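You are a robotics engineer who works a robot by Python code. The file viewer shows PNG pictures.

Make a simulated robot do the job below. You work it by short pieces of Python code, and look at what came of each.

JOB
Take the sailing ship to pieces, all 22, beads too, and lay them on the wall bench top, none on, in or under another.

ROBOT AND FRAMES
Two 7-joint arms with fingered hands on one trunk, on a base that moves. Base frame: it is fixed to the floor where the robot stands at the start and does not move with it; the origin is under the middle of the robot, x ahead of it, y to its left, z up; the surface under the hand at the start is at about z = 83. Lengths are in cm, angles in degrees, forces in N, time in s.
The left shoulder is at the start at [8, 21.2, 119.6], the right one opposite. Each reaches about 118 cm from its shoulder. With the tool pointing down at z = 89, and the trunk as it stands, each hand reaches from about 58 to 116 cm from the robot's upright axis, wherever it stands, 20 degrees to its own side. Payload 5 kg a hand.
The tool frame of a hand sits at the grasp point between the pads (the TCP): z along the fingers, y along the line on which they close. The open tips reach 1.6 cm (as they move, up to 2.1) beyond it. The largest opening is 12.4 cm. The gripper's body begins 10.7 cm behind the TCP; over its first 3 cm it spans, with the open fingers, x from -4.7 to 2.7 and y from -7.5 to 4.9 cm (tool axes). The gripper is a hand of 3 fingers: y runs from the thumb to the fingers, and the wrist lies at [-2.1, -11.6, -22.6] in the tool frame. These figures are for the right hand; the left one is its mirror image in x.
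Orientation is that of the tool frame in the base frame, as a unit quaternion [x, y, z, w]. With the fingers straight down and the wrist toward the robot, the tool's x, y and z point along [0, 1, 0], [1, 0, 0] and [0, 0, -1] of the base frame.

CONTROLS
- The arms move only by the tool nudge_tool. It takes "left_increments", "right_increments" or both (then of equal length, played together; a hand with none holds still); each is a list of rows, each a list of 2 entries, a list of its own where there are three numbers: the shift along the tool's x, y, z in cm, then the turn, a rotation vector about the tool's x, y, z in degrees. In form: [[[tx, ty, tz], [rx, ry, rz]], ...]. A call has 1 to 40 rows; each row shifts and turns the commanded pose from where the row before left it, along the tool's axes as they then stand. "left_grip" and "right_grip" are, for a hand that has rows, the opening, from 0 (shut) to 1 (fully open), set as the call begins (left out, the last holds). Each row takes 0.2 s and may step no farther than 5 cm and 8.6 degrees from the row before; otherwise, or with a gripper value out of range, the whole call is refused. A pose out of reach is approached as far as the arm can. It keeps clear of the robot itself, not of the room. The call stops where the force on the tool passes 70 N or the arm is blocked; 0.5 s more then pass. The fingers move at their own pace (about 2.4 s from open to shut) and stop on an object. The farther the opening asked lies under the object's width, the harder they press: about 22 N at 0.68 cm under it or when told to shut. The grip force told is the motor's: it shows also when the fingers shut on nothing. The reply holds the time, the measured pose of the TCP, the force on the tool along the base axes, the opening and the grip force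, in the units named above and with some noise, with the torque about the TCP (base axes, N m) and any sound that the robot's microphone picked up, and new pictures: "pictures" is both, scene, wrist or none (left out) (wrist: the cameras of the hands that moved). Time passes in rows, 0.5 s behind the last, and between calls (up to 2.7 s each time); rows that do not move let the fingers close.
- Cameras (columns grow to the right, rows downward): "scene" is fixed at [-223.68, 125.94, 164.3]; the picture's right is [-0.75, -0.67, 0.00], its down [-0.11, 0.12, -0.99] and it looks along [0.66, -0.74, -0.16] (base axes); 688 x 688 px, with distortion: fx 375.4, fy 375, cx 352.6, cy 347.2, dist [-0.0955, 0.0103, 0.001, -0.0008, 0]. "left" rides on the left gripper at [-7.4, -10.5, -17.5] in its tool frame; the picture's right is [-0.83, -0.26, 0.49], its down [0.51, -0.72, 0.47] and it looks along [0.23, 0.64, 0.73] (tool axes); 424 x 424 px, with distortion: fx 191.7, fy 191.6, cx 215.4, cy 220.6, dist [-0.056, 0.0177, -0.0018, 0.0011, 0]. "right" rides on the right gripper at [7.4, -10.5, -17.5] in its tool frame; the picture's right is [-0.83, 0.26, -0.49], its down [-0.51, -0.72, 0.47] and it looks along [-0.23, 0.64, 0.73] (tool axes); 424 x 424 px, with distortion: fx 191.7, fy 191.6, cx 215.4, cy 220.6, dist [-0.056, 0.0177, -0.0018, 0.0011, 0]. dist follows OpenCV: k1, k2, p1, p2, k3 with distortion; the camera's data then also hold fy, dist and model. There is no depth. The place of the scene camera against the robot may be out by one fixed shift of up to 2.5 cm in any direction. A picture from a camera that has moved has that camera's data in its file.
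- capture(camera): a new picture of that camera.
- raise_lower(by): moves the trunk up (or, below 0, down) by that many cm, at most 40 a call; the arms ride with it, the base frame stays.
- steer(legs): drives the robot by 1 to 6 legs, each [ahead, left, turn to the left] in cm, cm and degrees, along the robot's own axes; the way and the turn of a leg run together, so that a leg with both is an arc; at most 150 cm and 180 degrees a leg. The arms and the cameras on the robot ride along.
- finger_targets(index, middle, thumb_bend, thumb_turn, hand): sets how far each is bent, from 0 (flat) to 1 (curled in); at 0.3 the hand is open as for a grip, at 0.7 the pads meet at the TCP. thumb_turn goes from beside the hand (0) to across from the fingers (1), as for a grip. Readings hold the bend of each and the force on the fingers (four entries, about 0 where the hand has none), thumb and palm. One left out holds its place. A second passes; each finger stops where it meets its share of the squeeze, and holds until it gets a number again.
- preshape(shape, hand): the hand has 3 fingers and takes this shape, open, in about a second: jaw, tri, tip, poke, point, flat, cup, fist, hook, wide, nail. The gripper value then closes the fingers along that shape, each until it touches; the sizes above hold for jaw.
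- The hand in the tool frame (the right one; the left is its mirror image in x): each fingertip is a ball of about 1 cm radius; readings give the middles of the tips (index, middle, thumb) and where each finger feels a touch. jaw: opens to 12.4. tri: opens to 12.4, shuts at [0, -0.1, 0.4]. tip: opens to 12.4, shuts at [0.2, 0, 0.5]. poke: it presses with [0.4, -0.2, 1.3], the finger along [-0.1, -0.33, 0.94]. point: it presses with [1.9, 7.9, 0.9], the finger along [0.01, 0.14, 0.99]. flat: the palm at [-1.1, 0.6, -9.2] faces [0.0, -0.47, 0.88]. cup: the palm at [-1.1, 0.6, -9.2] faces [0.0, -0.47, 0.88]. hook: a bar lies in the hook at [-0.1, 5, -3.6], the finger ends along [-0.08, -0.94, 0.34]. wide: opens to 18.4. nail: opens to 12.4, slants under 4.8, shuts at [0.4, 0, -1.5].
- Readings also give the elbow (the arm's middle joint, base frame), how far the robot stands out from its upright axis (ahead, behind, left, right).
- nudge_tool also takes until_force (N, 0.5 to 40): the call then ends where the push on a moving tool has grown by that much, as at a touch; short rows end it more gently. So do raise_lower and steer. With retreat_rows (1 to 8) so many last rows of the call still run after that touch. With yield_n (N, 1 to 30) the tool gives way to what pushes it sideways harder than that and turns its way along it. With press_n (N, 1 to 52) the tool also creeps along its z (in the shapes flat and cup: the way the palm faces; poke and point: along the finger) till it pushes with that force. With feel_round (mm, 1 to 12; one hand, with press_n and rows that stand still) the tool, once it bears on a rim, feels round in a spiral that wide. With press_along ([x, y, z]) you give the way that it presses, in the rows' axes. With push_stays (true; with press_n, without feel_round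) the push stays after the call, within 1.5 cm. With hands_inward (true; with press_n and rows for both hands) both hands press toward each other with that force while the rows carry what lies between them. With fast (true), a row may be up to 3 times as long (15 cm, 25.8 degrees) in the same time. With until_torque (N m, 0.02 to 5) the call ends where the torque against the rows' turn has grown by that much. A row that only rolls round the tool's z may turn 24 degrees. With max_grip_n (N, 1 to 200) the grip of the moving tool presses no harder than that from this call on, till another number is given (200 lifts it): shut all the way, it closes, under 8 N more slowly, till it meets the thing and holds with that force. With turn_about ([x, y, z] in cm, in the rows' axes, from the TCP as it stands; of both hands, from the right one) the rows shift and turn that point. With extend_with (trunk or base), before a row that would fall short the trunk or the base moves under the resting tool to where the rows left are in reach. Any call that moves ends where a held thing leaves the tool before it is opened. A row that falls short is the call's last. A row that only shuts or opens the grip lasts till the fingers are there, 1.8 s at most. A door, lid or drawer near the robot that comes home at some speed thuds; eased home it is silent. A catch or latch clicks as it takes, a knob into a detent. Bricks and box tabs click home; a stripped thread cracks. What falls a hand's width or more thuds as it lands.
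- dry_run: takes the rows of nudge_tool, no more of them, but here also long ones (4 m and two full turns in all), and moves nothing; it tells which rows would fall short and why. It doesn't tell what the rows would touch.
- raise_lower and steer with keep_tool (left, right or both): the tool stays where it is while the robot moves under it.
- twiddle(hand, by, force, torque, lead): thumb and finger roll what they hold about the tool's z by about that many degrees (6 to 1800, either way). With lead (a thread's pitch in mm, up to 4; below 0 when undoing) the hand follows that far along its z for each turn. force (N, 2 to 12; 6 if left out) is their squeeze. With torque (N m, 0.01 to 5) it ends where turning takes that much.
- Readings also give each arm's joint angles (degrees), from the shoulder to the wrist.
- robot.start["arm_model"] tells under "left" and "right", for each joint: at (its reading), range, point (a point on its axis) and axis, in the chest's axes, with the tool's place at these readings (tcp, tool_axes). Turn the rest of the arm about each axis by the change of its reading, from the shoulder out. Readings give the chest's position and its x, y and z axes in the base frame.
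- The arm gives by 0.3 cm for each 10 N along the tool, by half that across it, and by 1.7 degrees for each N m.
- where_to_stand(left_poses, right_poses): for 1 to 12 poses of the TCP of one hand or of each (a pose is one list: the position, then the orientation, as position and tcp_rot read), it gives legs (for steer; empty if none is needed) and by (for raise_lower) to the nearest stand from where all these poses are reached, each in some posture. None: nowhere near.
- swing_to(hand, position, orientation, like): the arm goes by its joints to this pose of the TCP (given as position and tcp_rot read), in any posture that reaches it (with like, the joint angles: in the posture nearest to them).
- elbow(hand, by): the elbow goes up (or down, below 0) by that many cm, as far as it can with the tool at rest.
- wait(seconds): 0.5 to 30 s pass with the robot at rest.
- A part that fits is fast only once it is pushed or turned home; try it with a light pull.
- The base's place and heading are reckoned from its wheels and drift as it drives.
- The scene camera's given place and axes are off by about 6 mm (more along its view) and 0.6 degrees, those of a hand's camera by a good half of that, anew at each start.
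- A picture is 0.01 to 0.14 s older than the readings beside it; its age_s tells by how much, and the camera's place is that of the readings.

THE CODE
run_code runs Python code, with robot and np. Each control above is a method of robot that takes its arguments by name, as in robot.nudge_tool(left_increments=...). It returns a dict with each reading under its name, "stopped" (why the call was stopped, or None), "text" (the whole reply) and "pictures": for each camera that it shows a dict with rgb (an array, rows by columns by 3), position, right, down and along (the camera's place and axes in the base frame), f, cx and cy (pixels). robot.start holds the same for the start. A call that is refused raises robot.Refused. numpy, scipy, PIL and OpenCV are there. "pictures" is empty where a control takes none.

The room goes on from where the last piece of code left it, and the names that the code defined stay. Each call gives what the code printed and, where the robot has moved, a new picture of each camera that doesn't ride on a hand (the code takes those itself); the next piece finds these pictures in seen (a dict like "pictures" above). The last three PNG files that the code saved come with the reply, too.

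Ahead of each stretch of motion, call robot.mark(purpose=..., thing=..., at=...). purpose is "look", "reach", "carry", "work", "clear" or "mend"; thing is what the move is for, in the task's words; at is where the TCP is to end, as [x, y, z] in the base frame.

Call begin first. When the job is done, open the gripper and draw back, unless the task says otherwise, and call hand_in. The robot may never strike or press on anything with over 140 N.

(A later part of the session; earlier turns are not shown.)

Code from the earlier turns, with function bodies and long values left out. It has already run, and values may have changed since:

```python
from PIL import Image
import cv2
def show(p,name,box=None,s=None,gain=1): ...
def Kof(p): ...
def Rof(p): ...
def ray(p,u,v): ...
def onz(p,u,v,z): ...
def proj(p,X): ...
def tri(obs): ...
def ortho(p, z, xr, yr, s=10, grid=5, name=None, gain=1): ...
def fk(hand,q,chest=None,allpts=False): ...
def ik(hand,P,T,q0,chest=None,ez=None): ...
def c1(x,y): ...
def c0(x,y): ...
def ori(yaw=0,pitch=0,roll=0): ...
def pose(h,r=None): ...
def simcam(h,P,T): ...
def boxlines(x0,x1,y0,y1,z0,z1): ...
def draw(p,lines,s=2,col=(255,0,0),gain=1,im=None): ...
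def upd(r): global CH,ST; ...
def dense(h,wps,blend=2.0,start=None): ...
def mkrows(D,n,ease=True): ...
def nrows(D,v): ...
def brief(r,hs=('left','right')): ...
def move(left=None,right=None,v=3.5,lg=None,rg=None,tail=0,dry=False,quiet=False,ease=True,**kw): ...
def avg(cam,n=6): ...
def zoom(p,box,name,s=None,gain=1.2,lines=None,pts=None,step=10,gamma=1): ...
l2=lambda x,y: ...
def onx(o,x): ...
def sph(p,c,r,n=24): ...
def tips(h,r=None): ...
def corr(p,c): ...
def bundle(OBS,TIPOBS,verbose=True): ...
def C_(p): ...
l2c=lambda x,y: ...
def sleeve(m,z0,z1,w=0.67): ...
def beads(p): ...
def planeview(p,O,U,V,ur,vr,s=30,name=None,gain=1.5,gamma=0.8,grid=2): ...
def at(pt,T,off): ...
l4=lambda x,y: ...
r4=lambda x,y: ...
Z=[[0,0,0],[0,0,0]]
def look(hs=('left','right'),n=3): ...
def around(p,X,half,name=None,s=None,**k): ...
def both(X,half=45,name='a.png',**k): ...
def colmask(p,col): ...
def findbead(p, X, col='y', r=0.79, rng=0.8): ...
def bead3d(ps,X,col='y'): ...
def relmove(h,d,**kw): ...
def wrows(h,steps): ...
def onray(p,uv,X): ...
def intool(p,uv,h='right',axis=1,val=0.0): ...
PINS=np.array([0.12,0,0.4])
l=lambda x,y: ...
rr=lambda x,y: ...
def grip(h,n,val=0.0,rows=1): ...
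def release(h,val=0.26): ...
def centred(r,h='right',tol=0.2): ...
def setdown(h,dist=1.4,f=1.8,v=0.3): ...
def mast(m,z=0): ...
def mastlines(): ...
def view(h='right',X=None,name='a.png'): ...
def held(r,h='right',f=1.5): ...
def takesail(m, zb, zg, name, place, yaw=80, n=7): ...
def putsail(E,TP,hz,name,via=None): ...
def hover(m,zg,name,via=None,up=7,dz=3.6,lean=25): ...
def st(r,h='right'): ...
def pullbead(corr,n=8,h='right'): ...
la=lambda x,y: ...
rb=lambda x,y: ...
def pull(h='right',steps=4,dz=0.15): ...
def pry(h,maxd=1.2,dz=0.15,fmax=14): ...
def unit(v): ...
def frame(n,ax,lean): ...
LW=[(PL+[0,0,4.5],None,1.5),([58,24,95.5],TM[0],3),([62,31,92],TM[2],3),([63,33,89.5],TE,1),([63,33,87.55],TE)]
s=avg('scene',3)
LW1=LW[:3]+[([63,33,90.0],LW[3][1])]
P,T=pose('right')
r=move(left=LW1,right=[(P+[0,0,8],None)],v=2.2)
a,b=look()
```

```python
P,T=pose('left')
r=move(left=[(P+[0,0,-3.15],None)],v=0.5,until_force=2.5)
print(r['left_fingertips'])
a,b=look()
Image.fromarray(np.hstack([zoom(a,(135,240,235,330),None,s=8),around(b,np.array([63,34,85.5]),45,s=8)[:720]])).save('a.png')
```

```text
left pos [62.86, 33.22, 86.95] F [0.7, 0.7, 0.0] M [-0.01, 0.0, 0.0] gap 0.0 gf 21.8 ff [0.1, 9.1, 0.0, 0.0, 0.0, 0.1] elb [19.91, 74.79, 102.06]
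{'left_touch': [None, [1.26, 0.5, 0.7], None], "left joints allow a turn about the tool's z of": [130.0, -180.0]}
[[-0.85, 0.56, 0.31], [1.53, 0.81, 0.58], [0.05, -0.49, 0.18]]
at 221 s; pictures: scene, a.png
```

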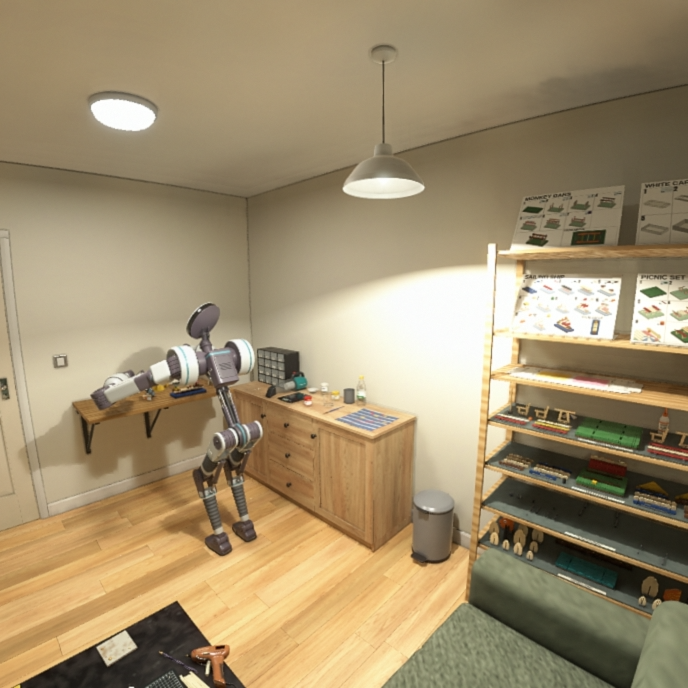

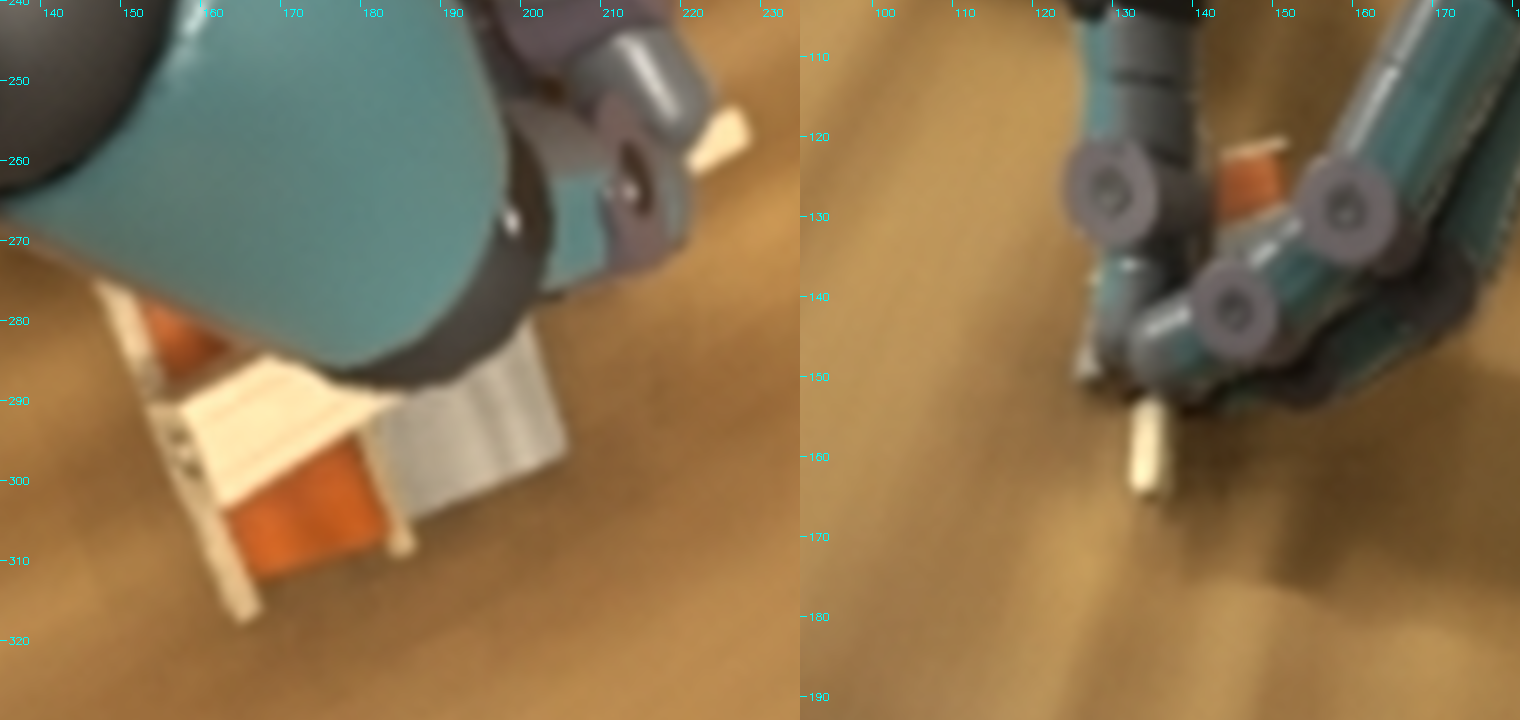

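```python
r=setdown('left',0.6,f=2.5)
robot.mark(purpose="clear",thing="mizzen mast with its two sails",at=[63,33,92])
r=upd(robot.nudge_tool(left_increments=[Z],left_grip=0.8));brief(r,['left']);print(r['left_fingertips'])
a,b=look()
Image.fromarray(np.hstack([zoom(a,(125,220,265,340),None,s=6),around(b,np.array([63,34,85.5]),45,s=8)[:720]])).save('a.png')
```

```text
STOPPED: stopped in row 2 (left hand): the force on the tool changed by as much as was asked; the commanded pose now lies on the row's line, as far along as the tool got
left pos [62.9, 33.09, 86.69] F [0.1, 0.0, 0.2] M [-0.02, 0.0, -0.01] gap 0.0 gf 21.8 ff [0.0, 10.5, 0.0, 0.0, 0.0, 0.1] elb [19.61, 74.85, 101.82]
{'left_touch': [None, [1.25, 0.43, 0.82], None], "left joints allow a turn about the tool's z of": [130.0, -180.0], 'stopped in row 2 (left hand)': "the force on the tool changed by as much as was asked; the commanded pose now lies on the row's line, as far along as the tool got"}
left pos [62.9, 33.09, 86.72] F [0.1, -0.2, -0.6] M [-0.05, -0.01, 0.02] gap 9.99 gf 0.0 ff [0.1, 0.0, 0.1, 0.0, 0.0, 0.1] elb [19.61, 74.85, 101.82]
{'left_mean force': [0.06, 0.02, 0.26], 'right_mean force': [0.09, -0.04, -0.14], "left joints allow a turn about the tool's z of": [130.0, -180.0]}
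[[-0.9, 6.07, 0.51], [1.63, 5.92, 0.49], [-0.04, -6.13, 0.42]]
at 224 s; pictures: scene, a.png
```

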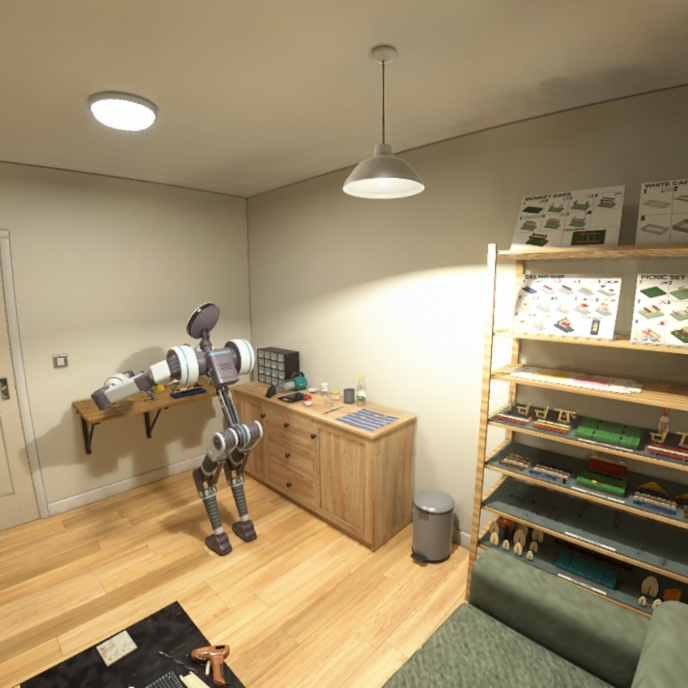

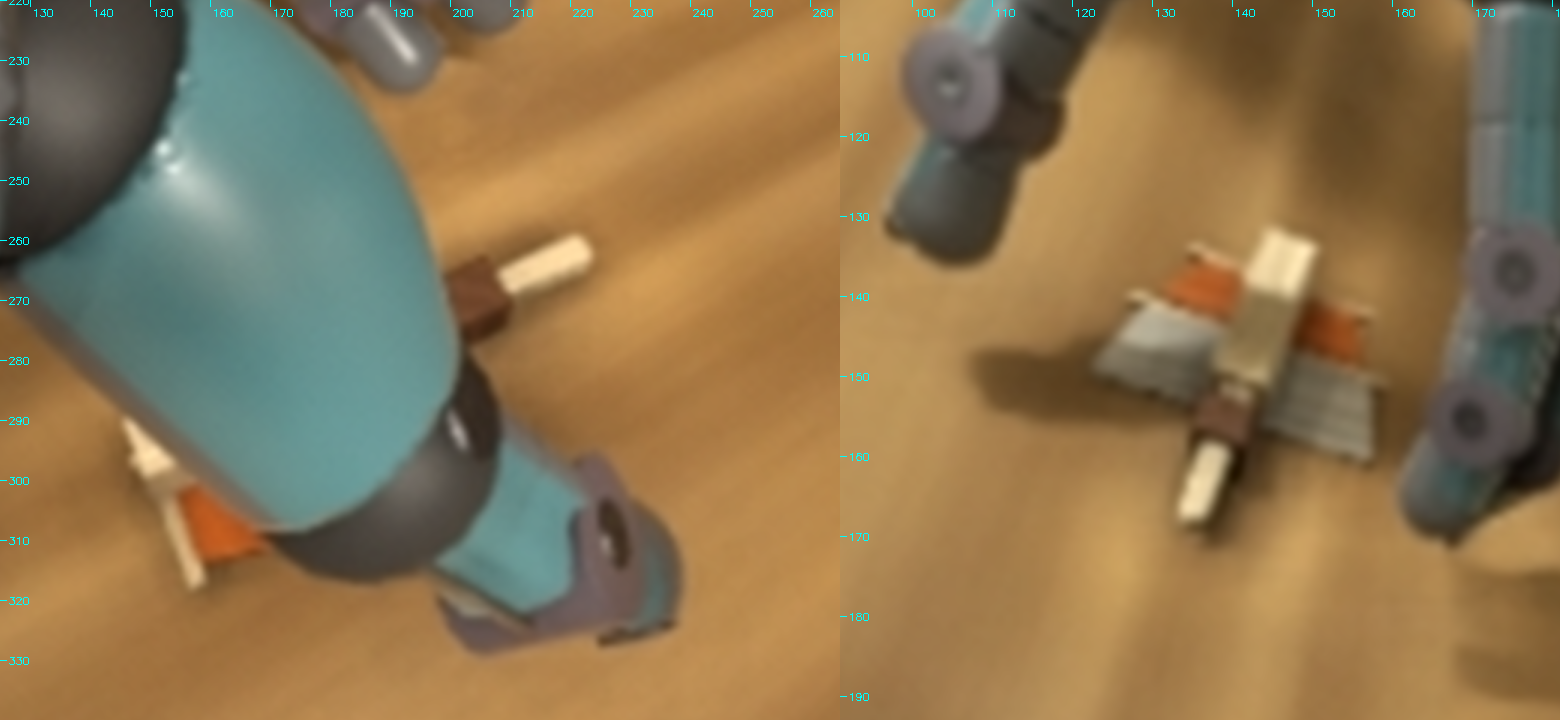

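```python
print('peg',tri([(a,222.5,262),(b,134.8,167)]))
print('collar/peg',tri([(a,209,266.5),(b,137.5,159)]))
print('collar top',tri([(a,204,267),(b,139,153.7)]))
print('yard',tri([(a,158,317),(b,135,134)]))
print('sleeve top',tri([(a,149,296),(b,147,132.5)]))
for n,uv in dict(wl=(122.8,148.8),wr=(157.7,160.8),wyl=(127,140),wyr=(158.5,150.5),oyl=(135,134),oyr=(157,142.3)).items(): print(n,onz(b,*uv,83.6))
for n,uv in dict(top=(147.2,132.5),mid=(144.8,139.5),low=(141.5,148)).items(): print(n,onz(b,*uv,85.0))
Image.fromarray(np.hstack([zoom(b,(115,120,170,180),None,s=14,step=5),ortho(b,84.3,(55,71),(26,44),s=52,grid=2,gain=1.3)[:840].repeat(1,0)[:840] if False else cv2.resize(ortho(b,84.3,(55,71),(26,44),s=52,grid=2,gain=1.3),(945,840))])).save('a.png')
```

```text
peg (array([63.32, 30.8 , 83.85]), [array([-0.8, -0.7]), array([-0.7,  0.1])])
collar/peg (array([63.5 , 32.72, 84.17]), [array([-0.3, -0.3]), array([-0.3,  0. ])])
collar top (array([63.54, 33.5 , 84.8 ]), [array([-0.6, -0.5]), array([-0.5,  0.1])])
yard (array([61.72, 40.41, 83.63]), [array([-0.6, -0.6]), array([-0.5,  0.1])])
sleeve top (array([63.87, 40.34, 84.86]), [array([-1.4, -1.3]), array([-1. ,  0.2])])
wl [60.55 35.01 83.6 ]
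wr [67.19 34.49 83.6 ]
wyl [60.74 37.88 83.6 ]
wyr [66.98 37.63 83.6 ]
oyl [61.79 40.52 83.6 ]
oyr [66.38 40.12 83.6 ]
top [64.08 40.34 85.  ]
mid [63.98 37.88 85.  ]
low [63.8  35.09 85.  ]
at 224 s; pictures: a.png
```

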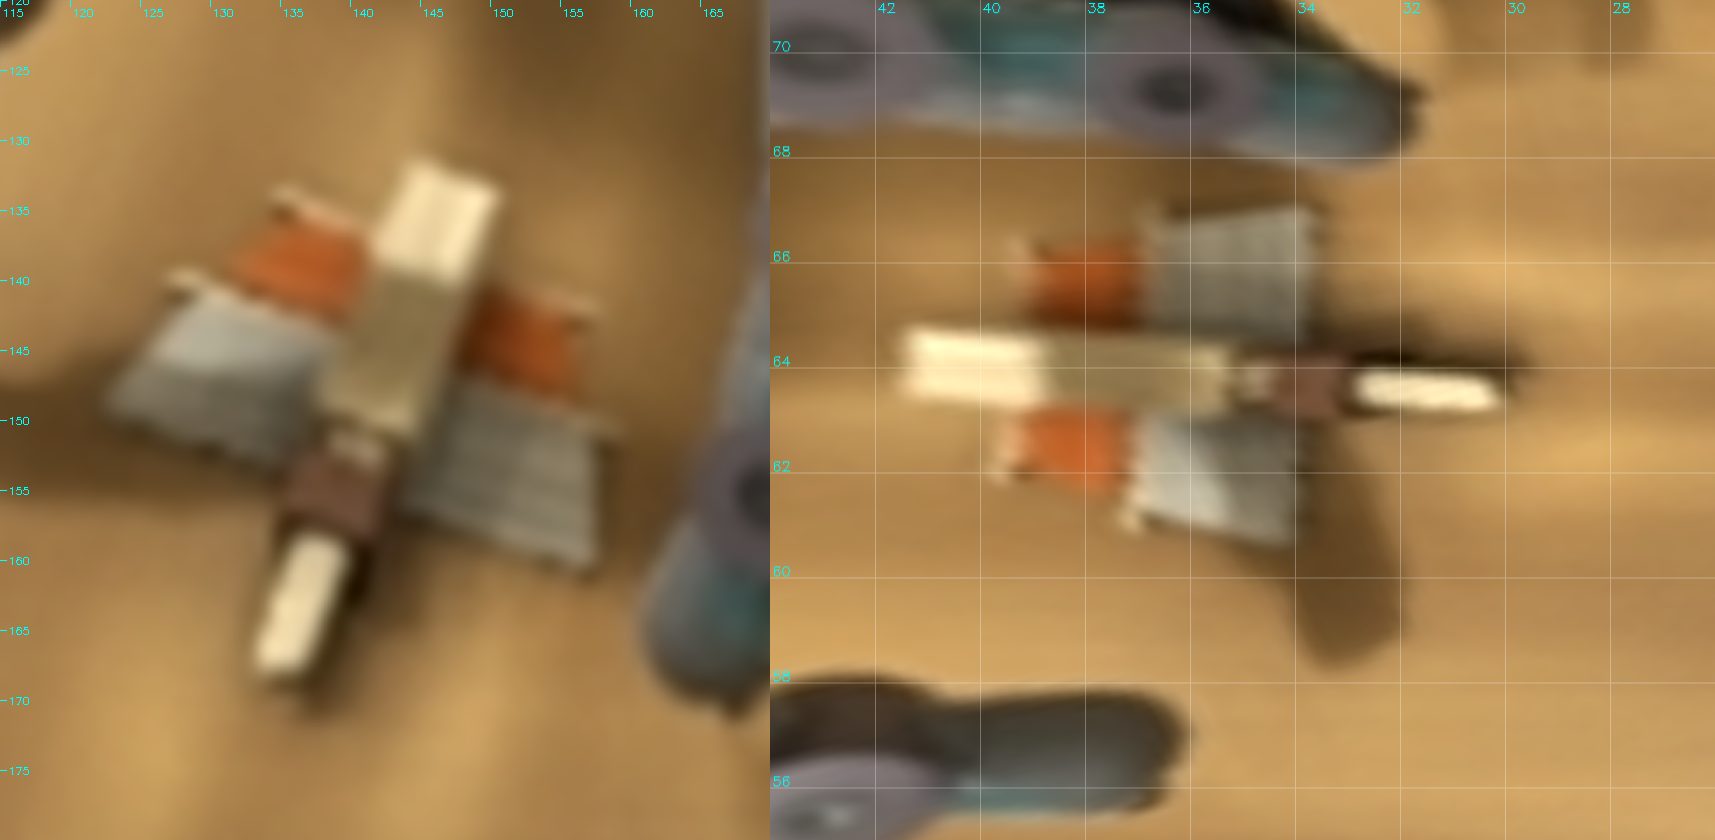

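```python
PINL=np.array([-0.12,0,0.4])
TR=ori(-3.4,0,30);TL=ori(-3.4,0,-28)
Cc=np.array([63.58,33.3,84.62]);Wc=np.array([63.82,36.7,84.8])
Pl,Tl=pose('left');Pr,Tr=pose('right')
LWa=[(Pl+[0,0.5,2.5],None,1.5),at(Wc+[0,2,4.5],TL,PINL)]
RWa=[(Pr+[-4,11,1],ori(35,0,17),5),at(Cc+[0,-1.5,4],TR,PINS)]
move(left=LWa+[at(Wc,TL,PINL)],right=RWa+[at(Cc,TR,PINS)],dry=True)
```

```text
15 every row is in reach
left fingertips at the last pose, as now bent (base frame): [[69.8, 35.6, 85.0], [69.8, 37.8, 83.8], [57.7, 37.2, 84.7]]
right fingertips at the last pose, as now bent (base frame): [[66.3, 33.2, 84.5], [62.9, 29.1, 89.2], [61.0, 33.4, 84.6]]
at 224 s; pictures: scene
```

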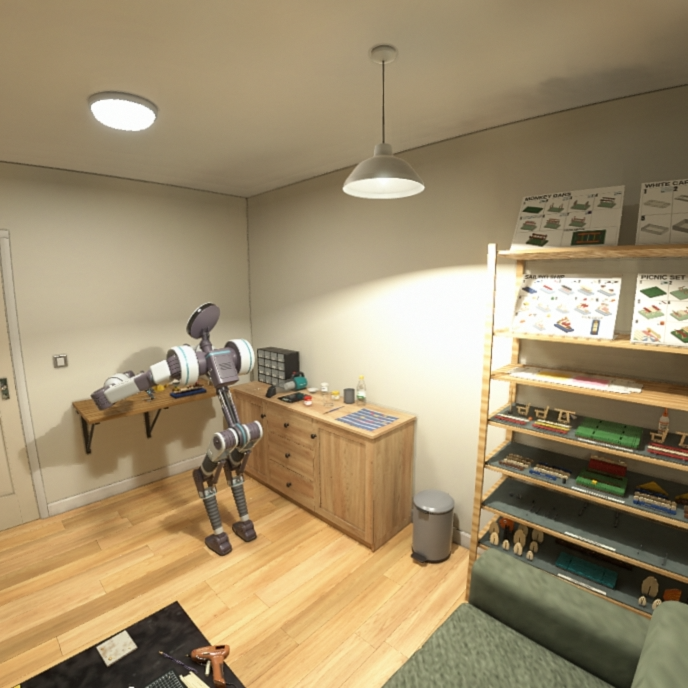

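```python
robot.mark(purpose="reach",thing="mizzen mast and its white sail",at=list(map(float,Cc)))
r=move(left=LWa,right=RWa,v=3.2)
r=upd(robot.preshape(shape='tip',hand='left'));print(r['left_fingertips'],r['left_finger_gap'])
a,b=look()
X=np.array([63.7,35.5,84.5])
pts=np.array([[63.58,33.4,84.85],[63.8,35.0,85],[64.05,40.3,85],[63.32,30.6,83.9]])
Image.fromarray(np.hstack([around(a,X,50,s=7,pts=pts)[:700],around(b,X,50,s=7,pts=pts)[:700]])).save('a.png')
```

```text
left pos [63.9, 39.06, 89.47] F [-0.6, 0.3, -0.9] M [-0.03, 0.04, 0.03] gap 9.97 gf 0.2 ff [0.0, 0.0, 0.0, 0.1, 0.0, 0.0] elb [17.51, 77.95, 104.84]
right pos [63.71, 31.51, 89.05] F [0.5, -0.9, -0.1] M [0.01, 0.01, -0.03] gap 3.16 gf 0.1 ff [0.1, 0.0, 0.1, 0.1, 0.1, 0.0] elb [31.54, -20.58, 105.61]
{"left joints allow a turn about the tool's z of": [190.0, -150.0], "right joints allow a turn about the tool's z of": [120.0, -40.0]}
[[-0.08, 7.12, 0.24], [1.3, -0.36, -5.54], [-0.15, -7.18, 0.17]] 11.12
at 230 s; pictures: scene, a.png
```

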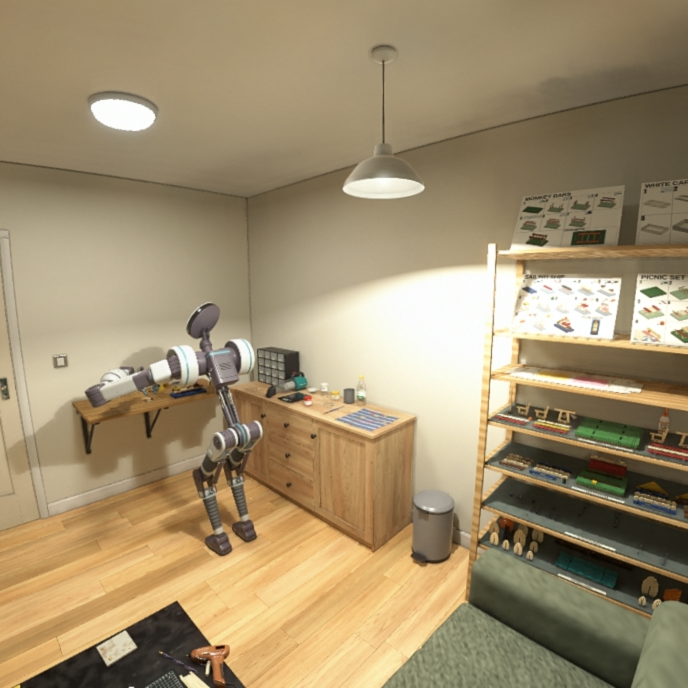

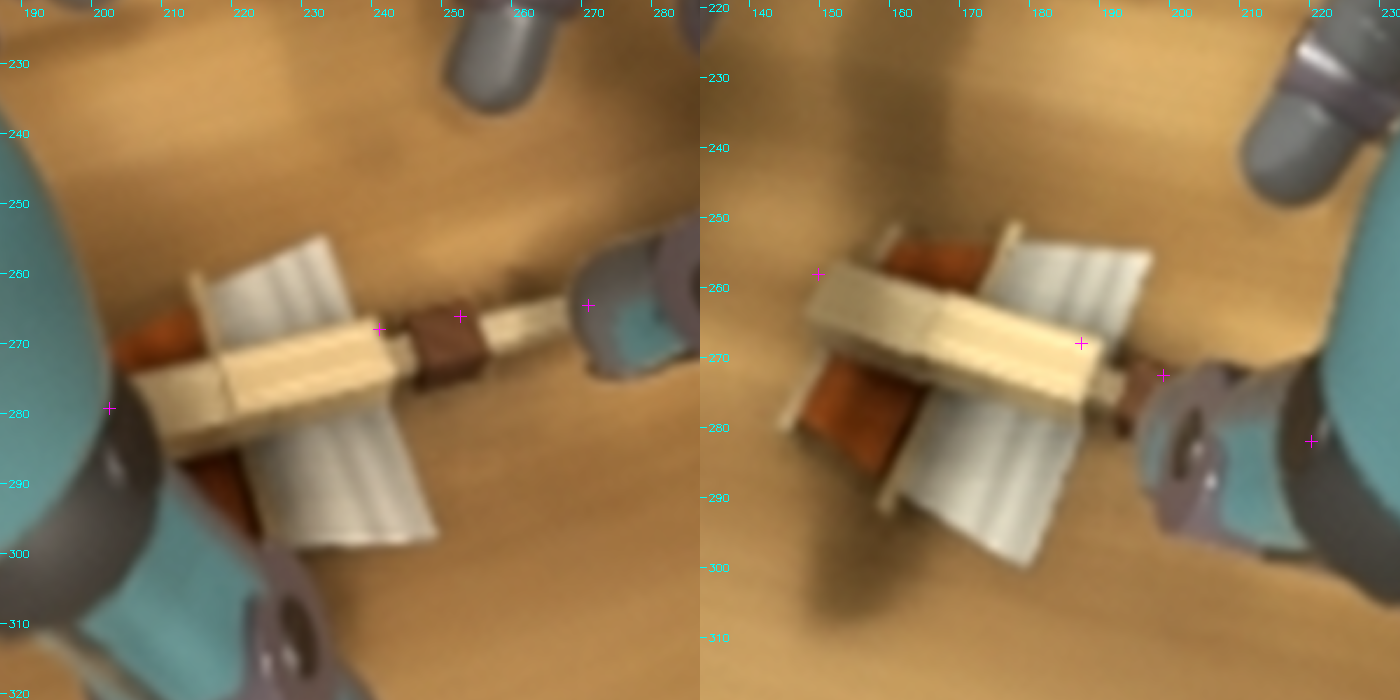

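```python
print('sleeve low top',tri([(a,241.6,269.3),(b,189.6,271.7)]))
print('joint',tri([(a,219,274),(b,166.5,263.8)]))
print('corner near',tri([(a,249.3,297.7),(b,179.7,299.8)]))
print('corner far',tri([(a,233.3,254.8),(b,197.5,255.2)]))
print('yard near',tri([(a,225,298.5),(b,159.5,291.8)]))
print('yard far',tri([(a,214.8,260.3),(b,178,251)]))
print('collar',onz(a,251,268.3,84.8))
```

```text
sleeve low top (array([63.89, 34.8 , 84.08]), [array([0.3, 0.8]), array([ 0.2, -0.8])])
joint (array([64.08, 38.01, 84.57]), [array([0.2, 0.8]), array([ 0.2, -0.8])])
corner near (array([60.4 , 35.18, 82.87]), [array([0.1, 0.4]), array([ 0.1, -0.4])])
corner far (array([67.11, 34.7 , 82.92]), [array([0.1, 0.3]), array([ 0.1, -0.3])])
yard near (array([61.16, 38.18, 82.63]), [array([0.9, 2.5]), array([ 0.7, -2.6])])
yard far (array([67.08, 37.67, 83.1 ]), [array([0.1, 0.4]), array([ 0.1, -0.4])])
collar [63.39 33.74 84.8 ]
at 230 s; pictures: none, as the robot has not moved
```

```python
for p,us in ((a,[(249.3,297.7),(233.3,254.8)]),(b,[(179.7,299.8),(197.5,255.2)])):
    q=[onz(p,*u,83.55) for u in us];print(q,np.mean(q,0))
for z in (84.7,84.85,85.0):
    print(z,onz(a,241.6,269.3,z),onz(b,189.6,271.7,z),onz(a,219,274,z),onz(b,166.5,263.8,z))
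```

```text
[array([60.26, 35.33, 83.55]), array([66.82, 34.85, 83.55])] [63.54 35.09 83.55]
[array([60.15, 35.02, 83.55]), array([66.71, 34.56, 83.55])] [63.43 34.79 83.55]
84.7 [63.74 34.95 84.7 ] [63.49 34.65 84.7 ] [64.15 38.02 84.7 ] [63.9  37.95 84.7 ]
84.85 [63.67 34.99 84.85] [63.43 34.61 84.85] [64.08 38.04 84.85] [63.83 37.89 84.85]
85.0 [63.61 35.03 85.  ] [63.36 34.58 85.  ] [64.01 38.06 85.  ] [63.76 37.84 85.  ]
at 230 s; pictures: none, as the robot has not moved
```

```python
TR=ori(-4.5,0,30);TL=ori(-4.5,0,-28)
Cc=np.array([63.39,33.45,84.65]);Wc=np.array([63.68,36.8,84.8])
r=move(left=[at(Wc+[0,0.2,1.0],TL,PINL)],right=[at(Cc+[0,0,0.9],TR,PINS)],v=0.6,lg=0.26)
print(tips('left'),tips('right'))
r=move(left=[at(Wc,TL,PINL)],right=[at(Cc,TR,PINS)],v=0.3,until_force=2.5)
print(tips('left'),tips('right'))
a,b=look()
Image.fromarray(np.hstack([around(a,X,50,s=7)[:700],around(b,X,50,s=7)[:700]])).save('a.png')
```

```text
left pos [63.62, 37.18, 86.18] F [-0.2, 0.1, -0.4] M [0.0, 0.0, 0.01] gap 2.92 gf 0.1 ff [0.1, 0.0, 0.0, 0.1, 0.1, 0.1] elb [17.85, 77.31, 103.62]
right pos [63.28, 33.21, 85.71] F [0.6, -0.6, -0.2] M [-0.04, 0.01, -0.01] gap 3.16 gf 0.0 ff [0.0, 0.1, 0.0, 0.0, 0.0, 0.0] elb [31.52, -18.86, 103.1]
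{"left joints allow a turn about the tool's z of": [190.0, -150.0], "right joints allow a turn about the tool's z of": [120.0, -50.0]}
[[65.39 36.65 85.97]
 [63.66 41.06 90.66]
 [61.23 37.04 86.  ]] [[65.88 33.39 85.38]
 [62.44 29.31 90.01]
 [60.61 33.67 85.39]]
left pos [63.74, 37.03, 85.02] F [0.0, -0.4, -0.5] M [0.01, 0.0, -0.04] gap 3.24 gf 0.1 ff [0.0, 0.0, 0.0, 0.0, 0.0, 0.1] elb [17.86, 77.04, 103.02]
right pos [63.44, 33.15, 85.03] F [0.3, 0.7, -0.6] M [0.02, -0.01, -0.06] gap 3.16 gf 0.1 ff [0.0, 0.1, 0.0, 0.1, 0.0, 0.0] elb [31.5, -19.11, 103.02]
{"left joints allow a turn about the tool's z of": [190.0, -150.0], "right joints allow a turn about the tool's z of": [120.0, -50.0]}
[[66.21 36.39 84.7 ]
 [63.57 40.79 89.31]
 [61.02 37.06 84.78]] [[66.04 33.32 84.66]
 [62.64 29.26 89.35]
 [60.77 33.62 84.75]]
at 236 s; pictures: scene, a.png
```

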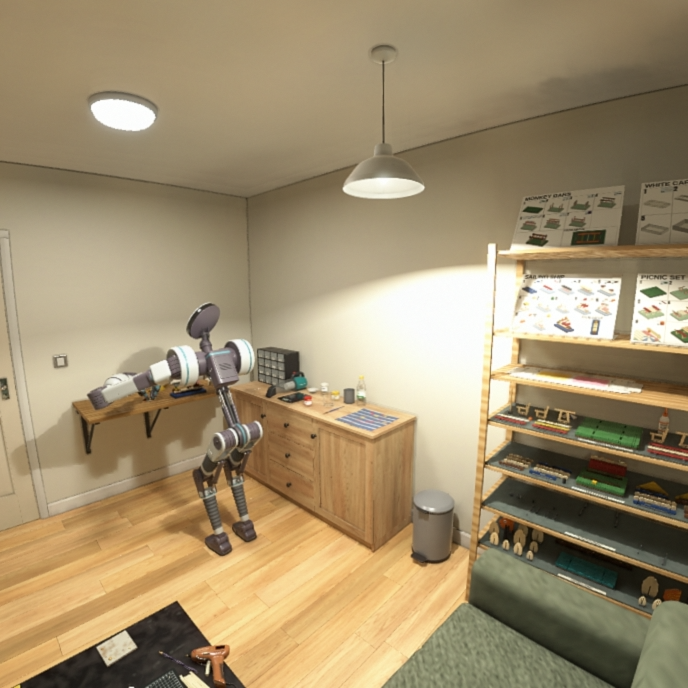

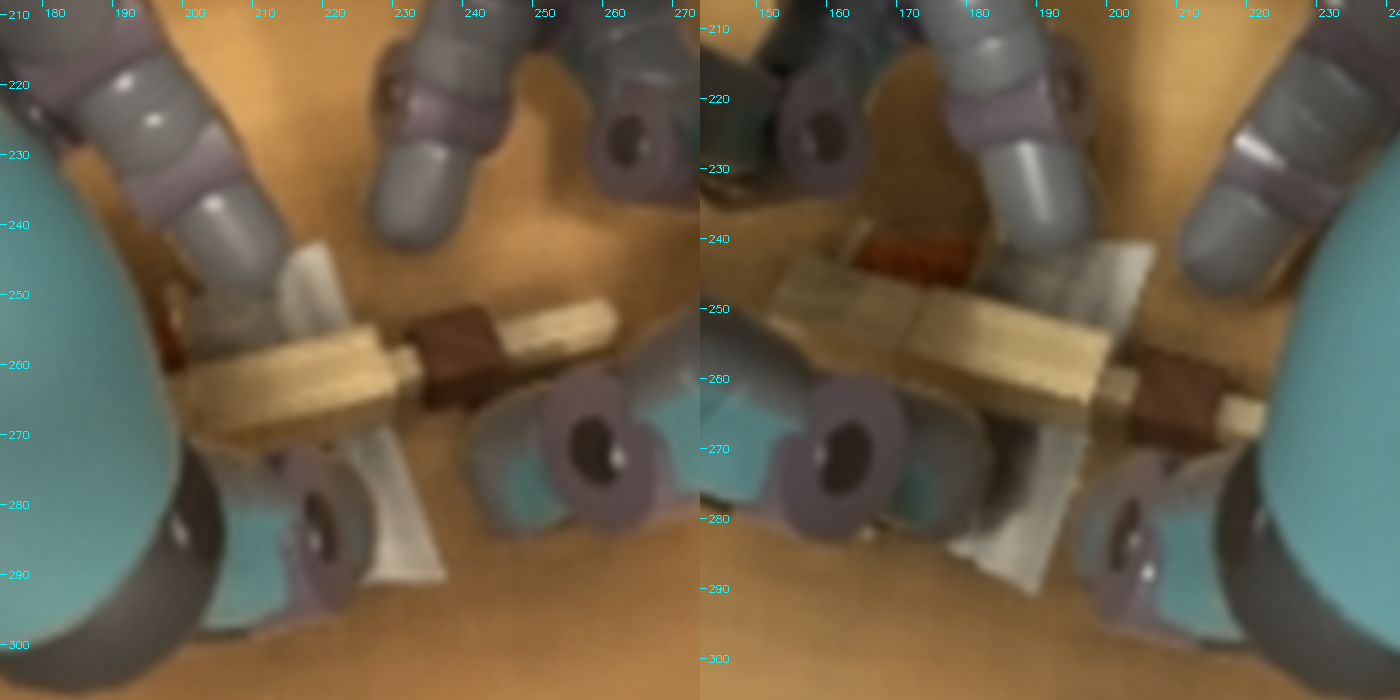

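```python
r=upd(robot.nudge_tool(left_increments=wrows('left',[[0,0,-0.03]])+[Z]*4,right_increments=wrows('right',[[0,0,-0.12]])+[Z]*4,left_grip=0,right_grip=0,max_grip_n=4));brief(r)
print(r['left_fingertips'],r['right_fingertips'])
a,b=look()
Image.fromarray(np.hstack([around(a,X,50,s=7)[:700],around(b,X,50,s=7)[:700]])).save('a.png')
```

```text
left pos [63.71, 37.05, 85.04] F [0.8, 0.7, 0.6] M [0.02, -0.02, -0.01] gap 0.98 gf 4.3 ff [2.5, 0.1, 0.0, 0.1, 2.2, 0.0] elb [17.86, 77.04, 103.02]
right pos [63.42, 33.15, 85.05] F [-0.3, -0.6, 2.8] M [-0.04, 0.01, 0.01] gap 0.85 gf 4.3 ff [2.1, 0.0, 0.1, 0.0, 2.2, 0.0] elb [31.5, -19.11, 103.02]
{'left_mean force': [0.23, -0.08, 0.2], 'left_touch': [[-0.19, 0.5, 0.79], None, [0.21, -0.9, 0.51]], 'right_mean force': [0.01, -0.4, 0.59], 'right_touch': [[-0.03, 0.65, 0.95], None, [-0.2, -0.46, 0.8]], "left joints allow a turn about the tool's z of": [190.0, -150.0], "right joints allow a turn about the tool's z of": [120.0, -50.0]}
[[-0.34, 1.22, 0.53], [1.3, -0.46, -5.84], [-0.06, -1.77, 0.31]] [[0.34, 1.21, 0.42], [-1.32, -0.46, -6.03], [0.08, -1.21, 0.31]]
at 238 s; pictures: scene, a.png
```

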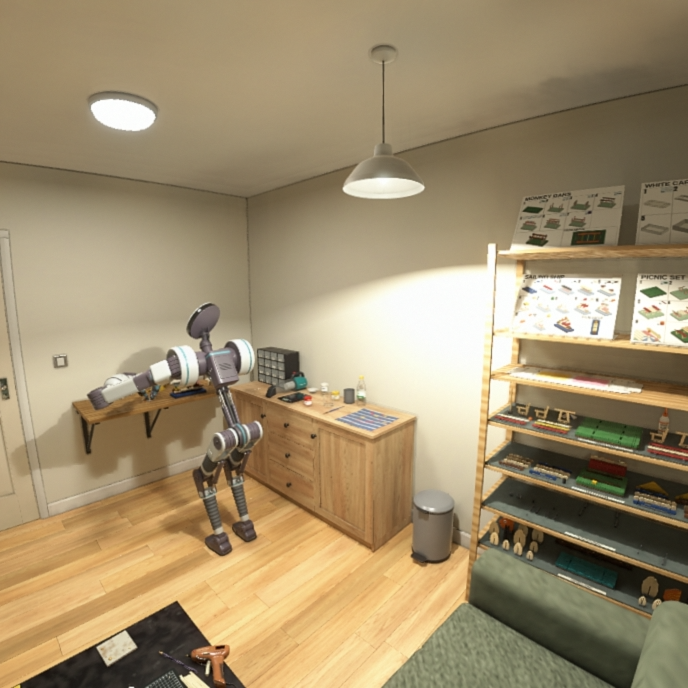

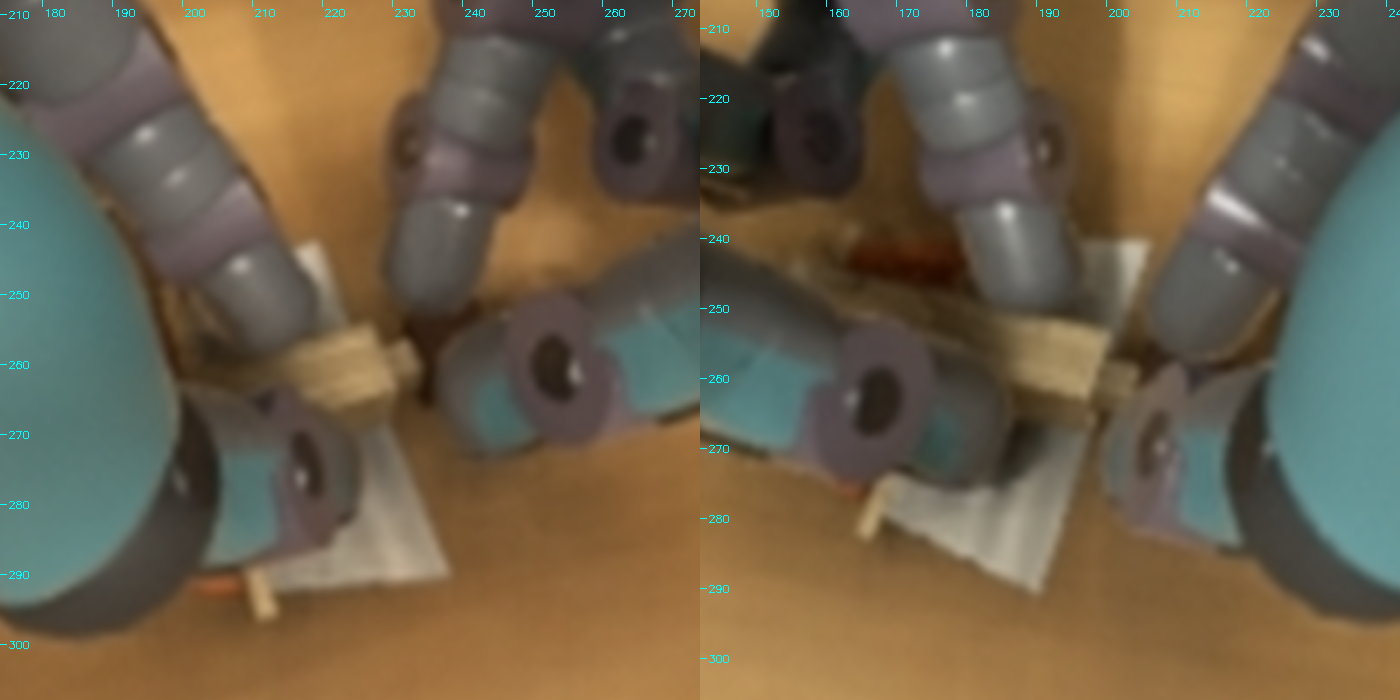

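```python
u=np.array([0.08,0.997,0]);P,T=pose('left')
robot.mark(purpose="work",thing="white and orange sails of the mizzen mast",at=list(map(float,P+u*10)))
r=move(left=[(P+u*10,None)],v=0.9,until_force=4)
brief(r,['right'])
a,b=look()
X=np.array([64,42,84.5])
Image.fromarray(np.hstack([around(a,X,70,s=5)[:700],around(b,X,70,s=5)[:700]])).save('a.png')
```

```text
STOPPED: stopped in row 9 (left hand): the force on the tool changed by as much as was asked; the commanded pose now lies on the row's line, as far along as the tool got
left pos [64.33, 43.14, 85.21] F [-0.5, 0.7, 2.3] M [0.0, 0.04, 0.01] gap 0.82 gf 4.8 ff [3.1, 0.1, 0.1, 0.0, 3.9, 0.0] elb [15.41, 79.29, 104.31]
{'left_touch': [[-0.19, 0.47, 0.87], None, [0.04, -0.77, 0.69]], 'right_touch': [[-0.07, 0.75, 0.96], None, [-0.19, -0.24, 0.91]], "left joints allow a turn about the tool's z of": [180.0, -160.0], 'stopped in row 9 (left hand)': "the force on the tool changed by as much as was asked; the commanded pose now lies on the row's line, as far along as the tool got"}
STOPPED: stopped in row 9 (left hand): the force on the tool changed by as much as was asked; the commanded pose now lies on the row's line, as far along as the tool got
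right pos [63.42, 33.22, 85.27] F [-0.4, 0.7, 3.2] M [0.02, -0.04, 0.02] gap 0.43 gf 3.9 ff [2.6, 0.1, 0.1, 0.0, 1.8, 0.0] elb [31.32, -18.8, 103.25]
{'left_touch': [[-0.19, 0.47, 0.87], None, [0.04, -0.77, 0.69]], 'right_touch': [[-0.07, 0.75, 0.96], None, [-0.19, -0.24, 0.91]], "left joints allow a turn about the tool's z of": [180.0, -160.0], 'stopped in row 9 (left hand)': "the force on the tool changed by as much as was asked; the commanded pose now lies on the row's line, as far along as the tool got"}
at 241 s; pictures: scene, a.png
```

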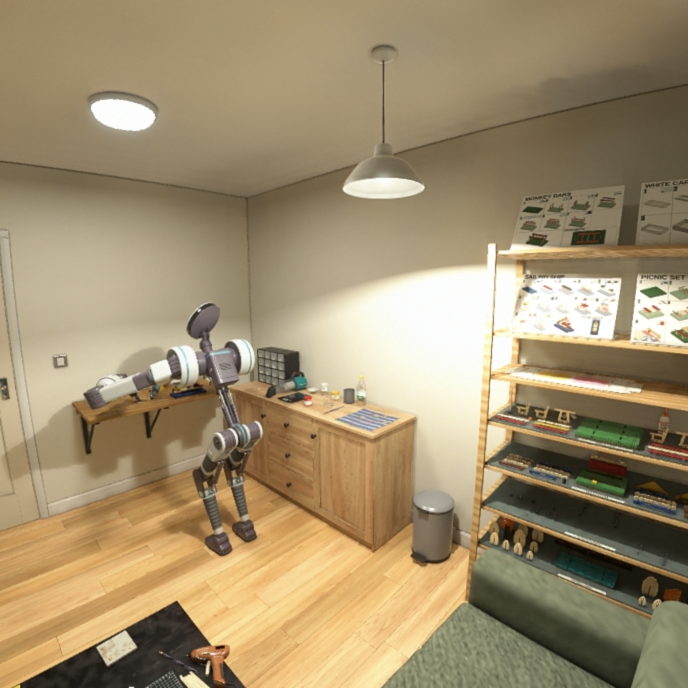

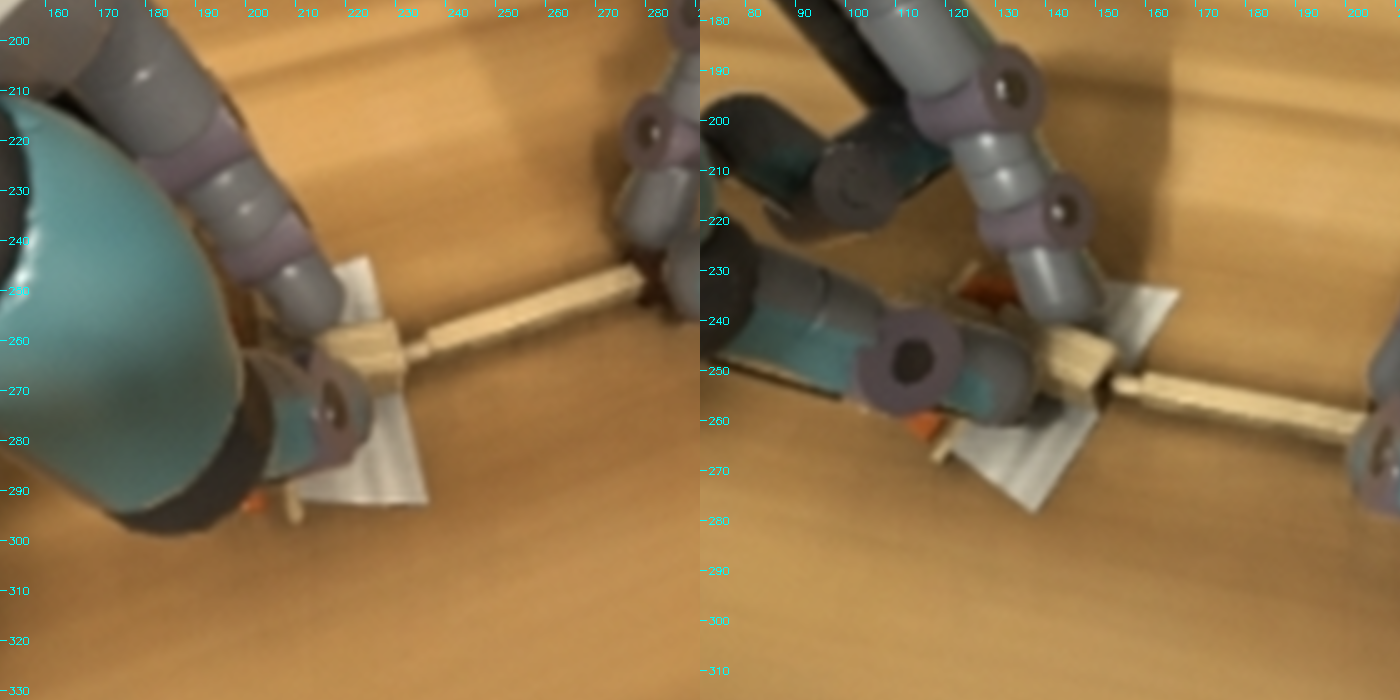

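```python
P,T=pose('left')
r=move(left=[(P+u*4.8,None),(P+u*2.6,None)],v=0.8,until_force=7,quiet=True);brief(r)
robot.mark(purpose="clear",thing="mizzen mast and its sails",at=list(map(float,P+u*2.6+[0,0,6])))
r=upd(robot.nudge_tool(left_increments=[Z],right_increments=[Z],left_grip=0.26,right_grip=0.26));brief(r)
a,b=look()
X=np.array([64,43,84.5])
Image.fromarray(np.hstack([around(a,X,70,s=5)[:700],around(b,X,70,s=5)[:700]])).save('a.png')
```

```text
left pos [64.33, 45.83, 85.25] F [0.2, 1.5, 4.2] M [0.01, 0.01, 0.03] gap 0.81 gf 4.1 ff [3.7, 0.0, 0.0, 0.0, 4.1, 0.0] elb [14.71, 79.79, 104.54]
right pos [63.45, 33.25, 85.29] F [-1.0, -0.2, 2.5] M [0.0, 0.01, -0.02] gap 0.52 gf 3.9 ff [2.4, 0.0, 0.1, 0.1, 2.3, 0.0] elb [31.65, -18.59, 103.3]
{'left_touch': [[-0.07, 0.52, 0.84], None, [-0.03, -0.78, 0.69]], 'right_touch': [[0.06, 0.56, 0.84], None, [-0.06, -0.18, 0.77]], "left joints allow a turn about the tool's z of": [170.0, -160.0]}
left pos [64.62, 45.64, 84.96] F [0.1, 0.2, 0.4] M [-0.03, -0.02, -0.04] gap 3.27 gf 0.1 ff [0.0, 0.1, 0.0, 0.1, 0.1, 0.0] elb [14.84, 79.82, 104.52]
right pos [63.38, 33.17, 85.11] F [-0.4, -0.1, 0.2] M [0.02, -0.04, -0.01] gap 3.14 gf 0.1 ff [0.0, 0.0, 0.0, 0.1, 0.0, 0.0] elb [31.65, -18.59, 103.3]
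{'left_mean force': [-0.23, 0.25, 1.14], 'right_mean force': [-0.05, -0.07, 0.62], "left joints allow a turn about the tool's z of": [170.0, -160.0], "right joints allow a turn about the tool's z of": [120.0, -50.0]}
at 245 s; pictures: scene, a.png
```

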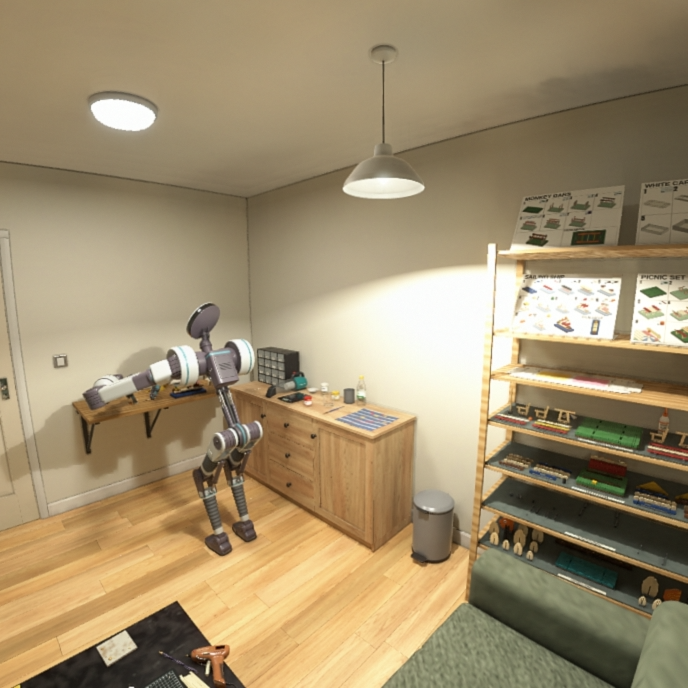

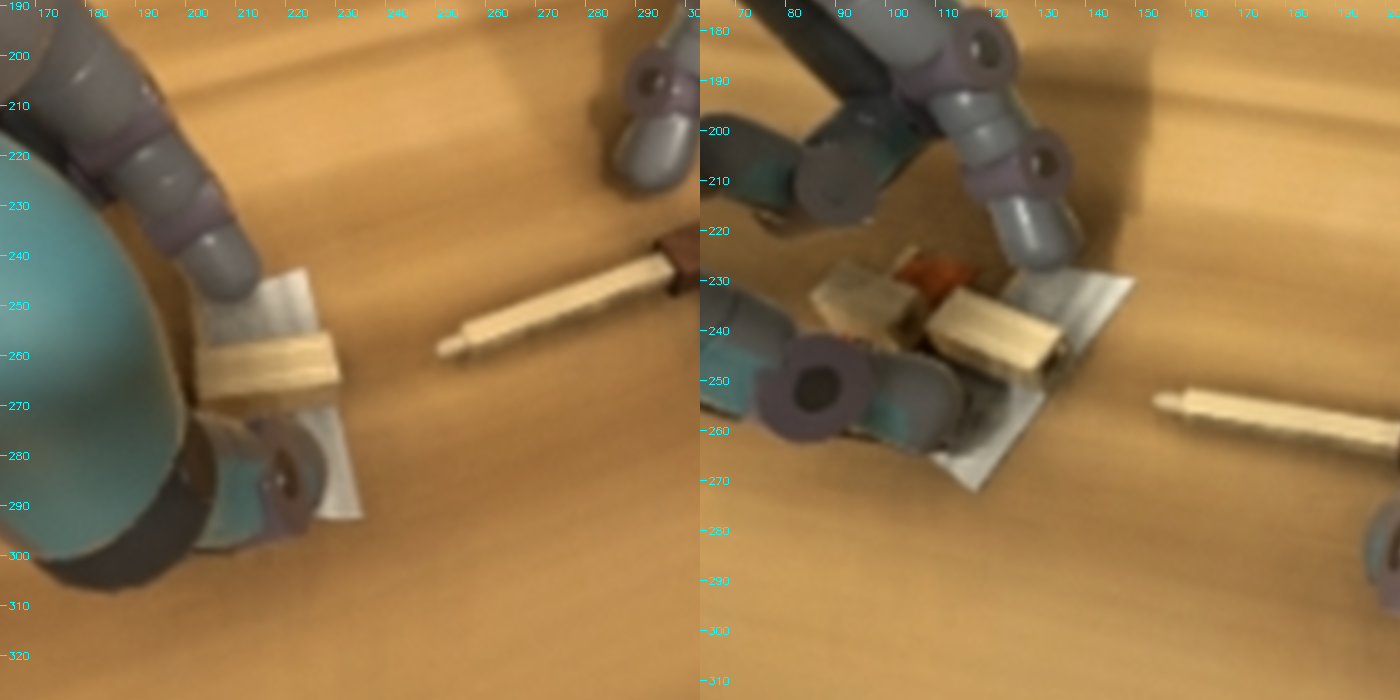

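```python
Image.fromarray(np.hstack([zoom(a,(0,0,424,424),None,s=2,step=50,lines=mastlines()),zoom(b,(0,0,424,424),None,s=2,step=50,lines=mastlines())])).save('a.png')
```

```text
at 245 s; pictures: a.png
```

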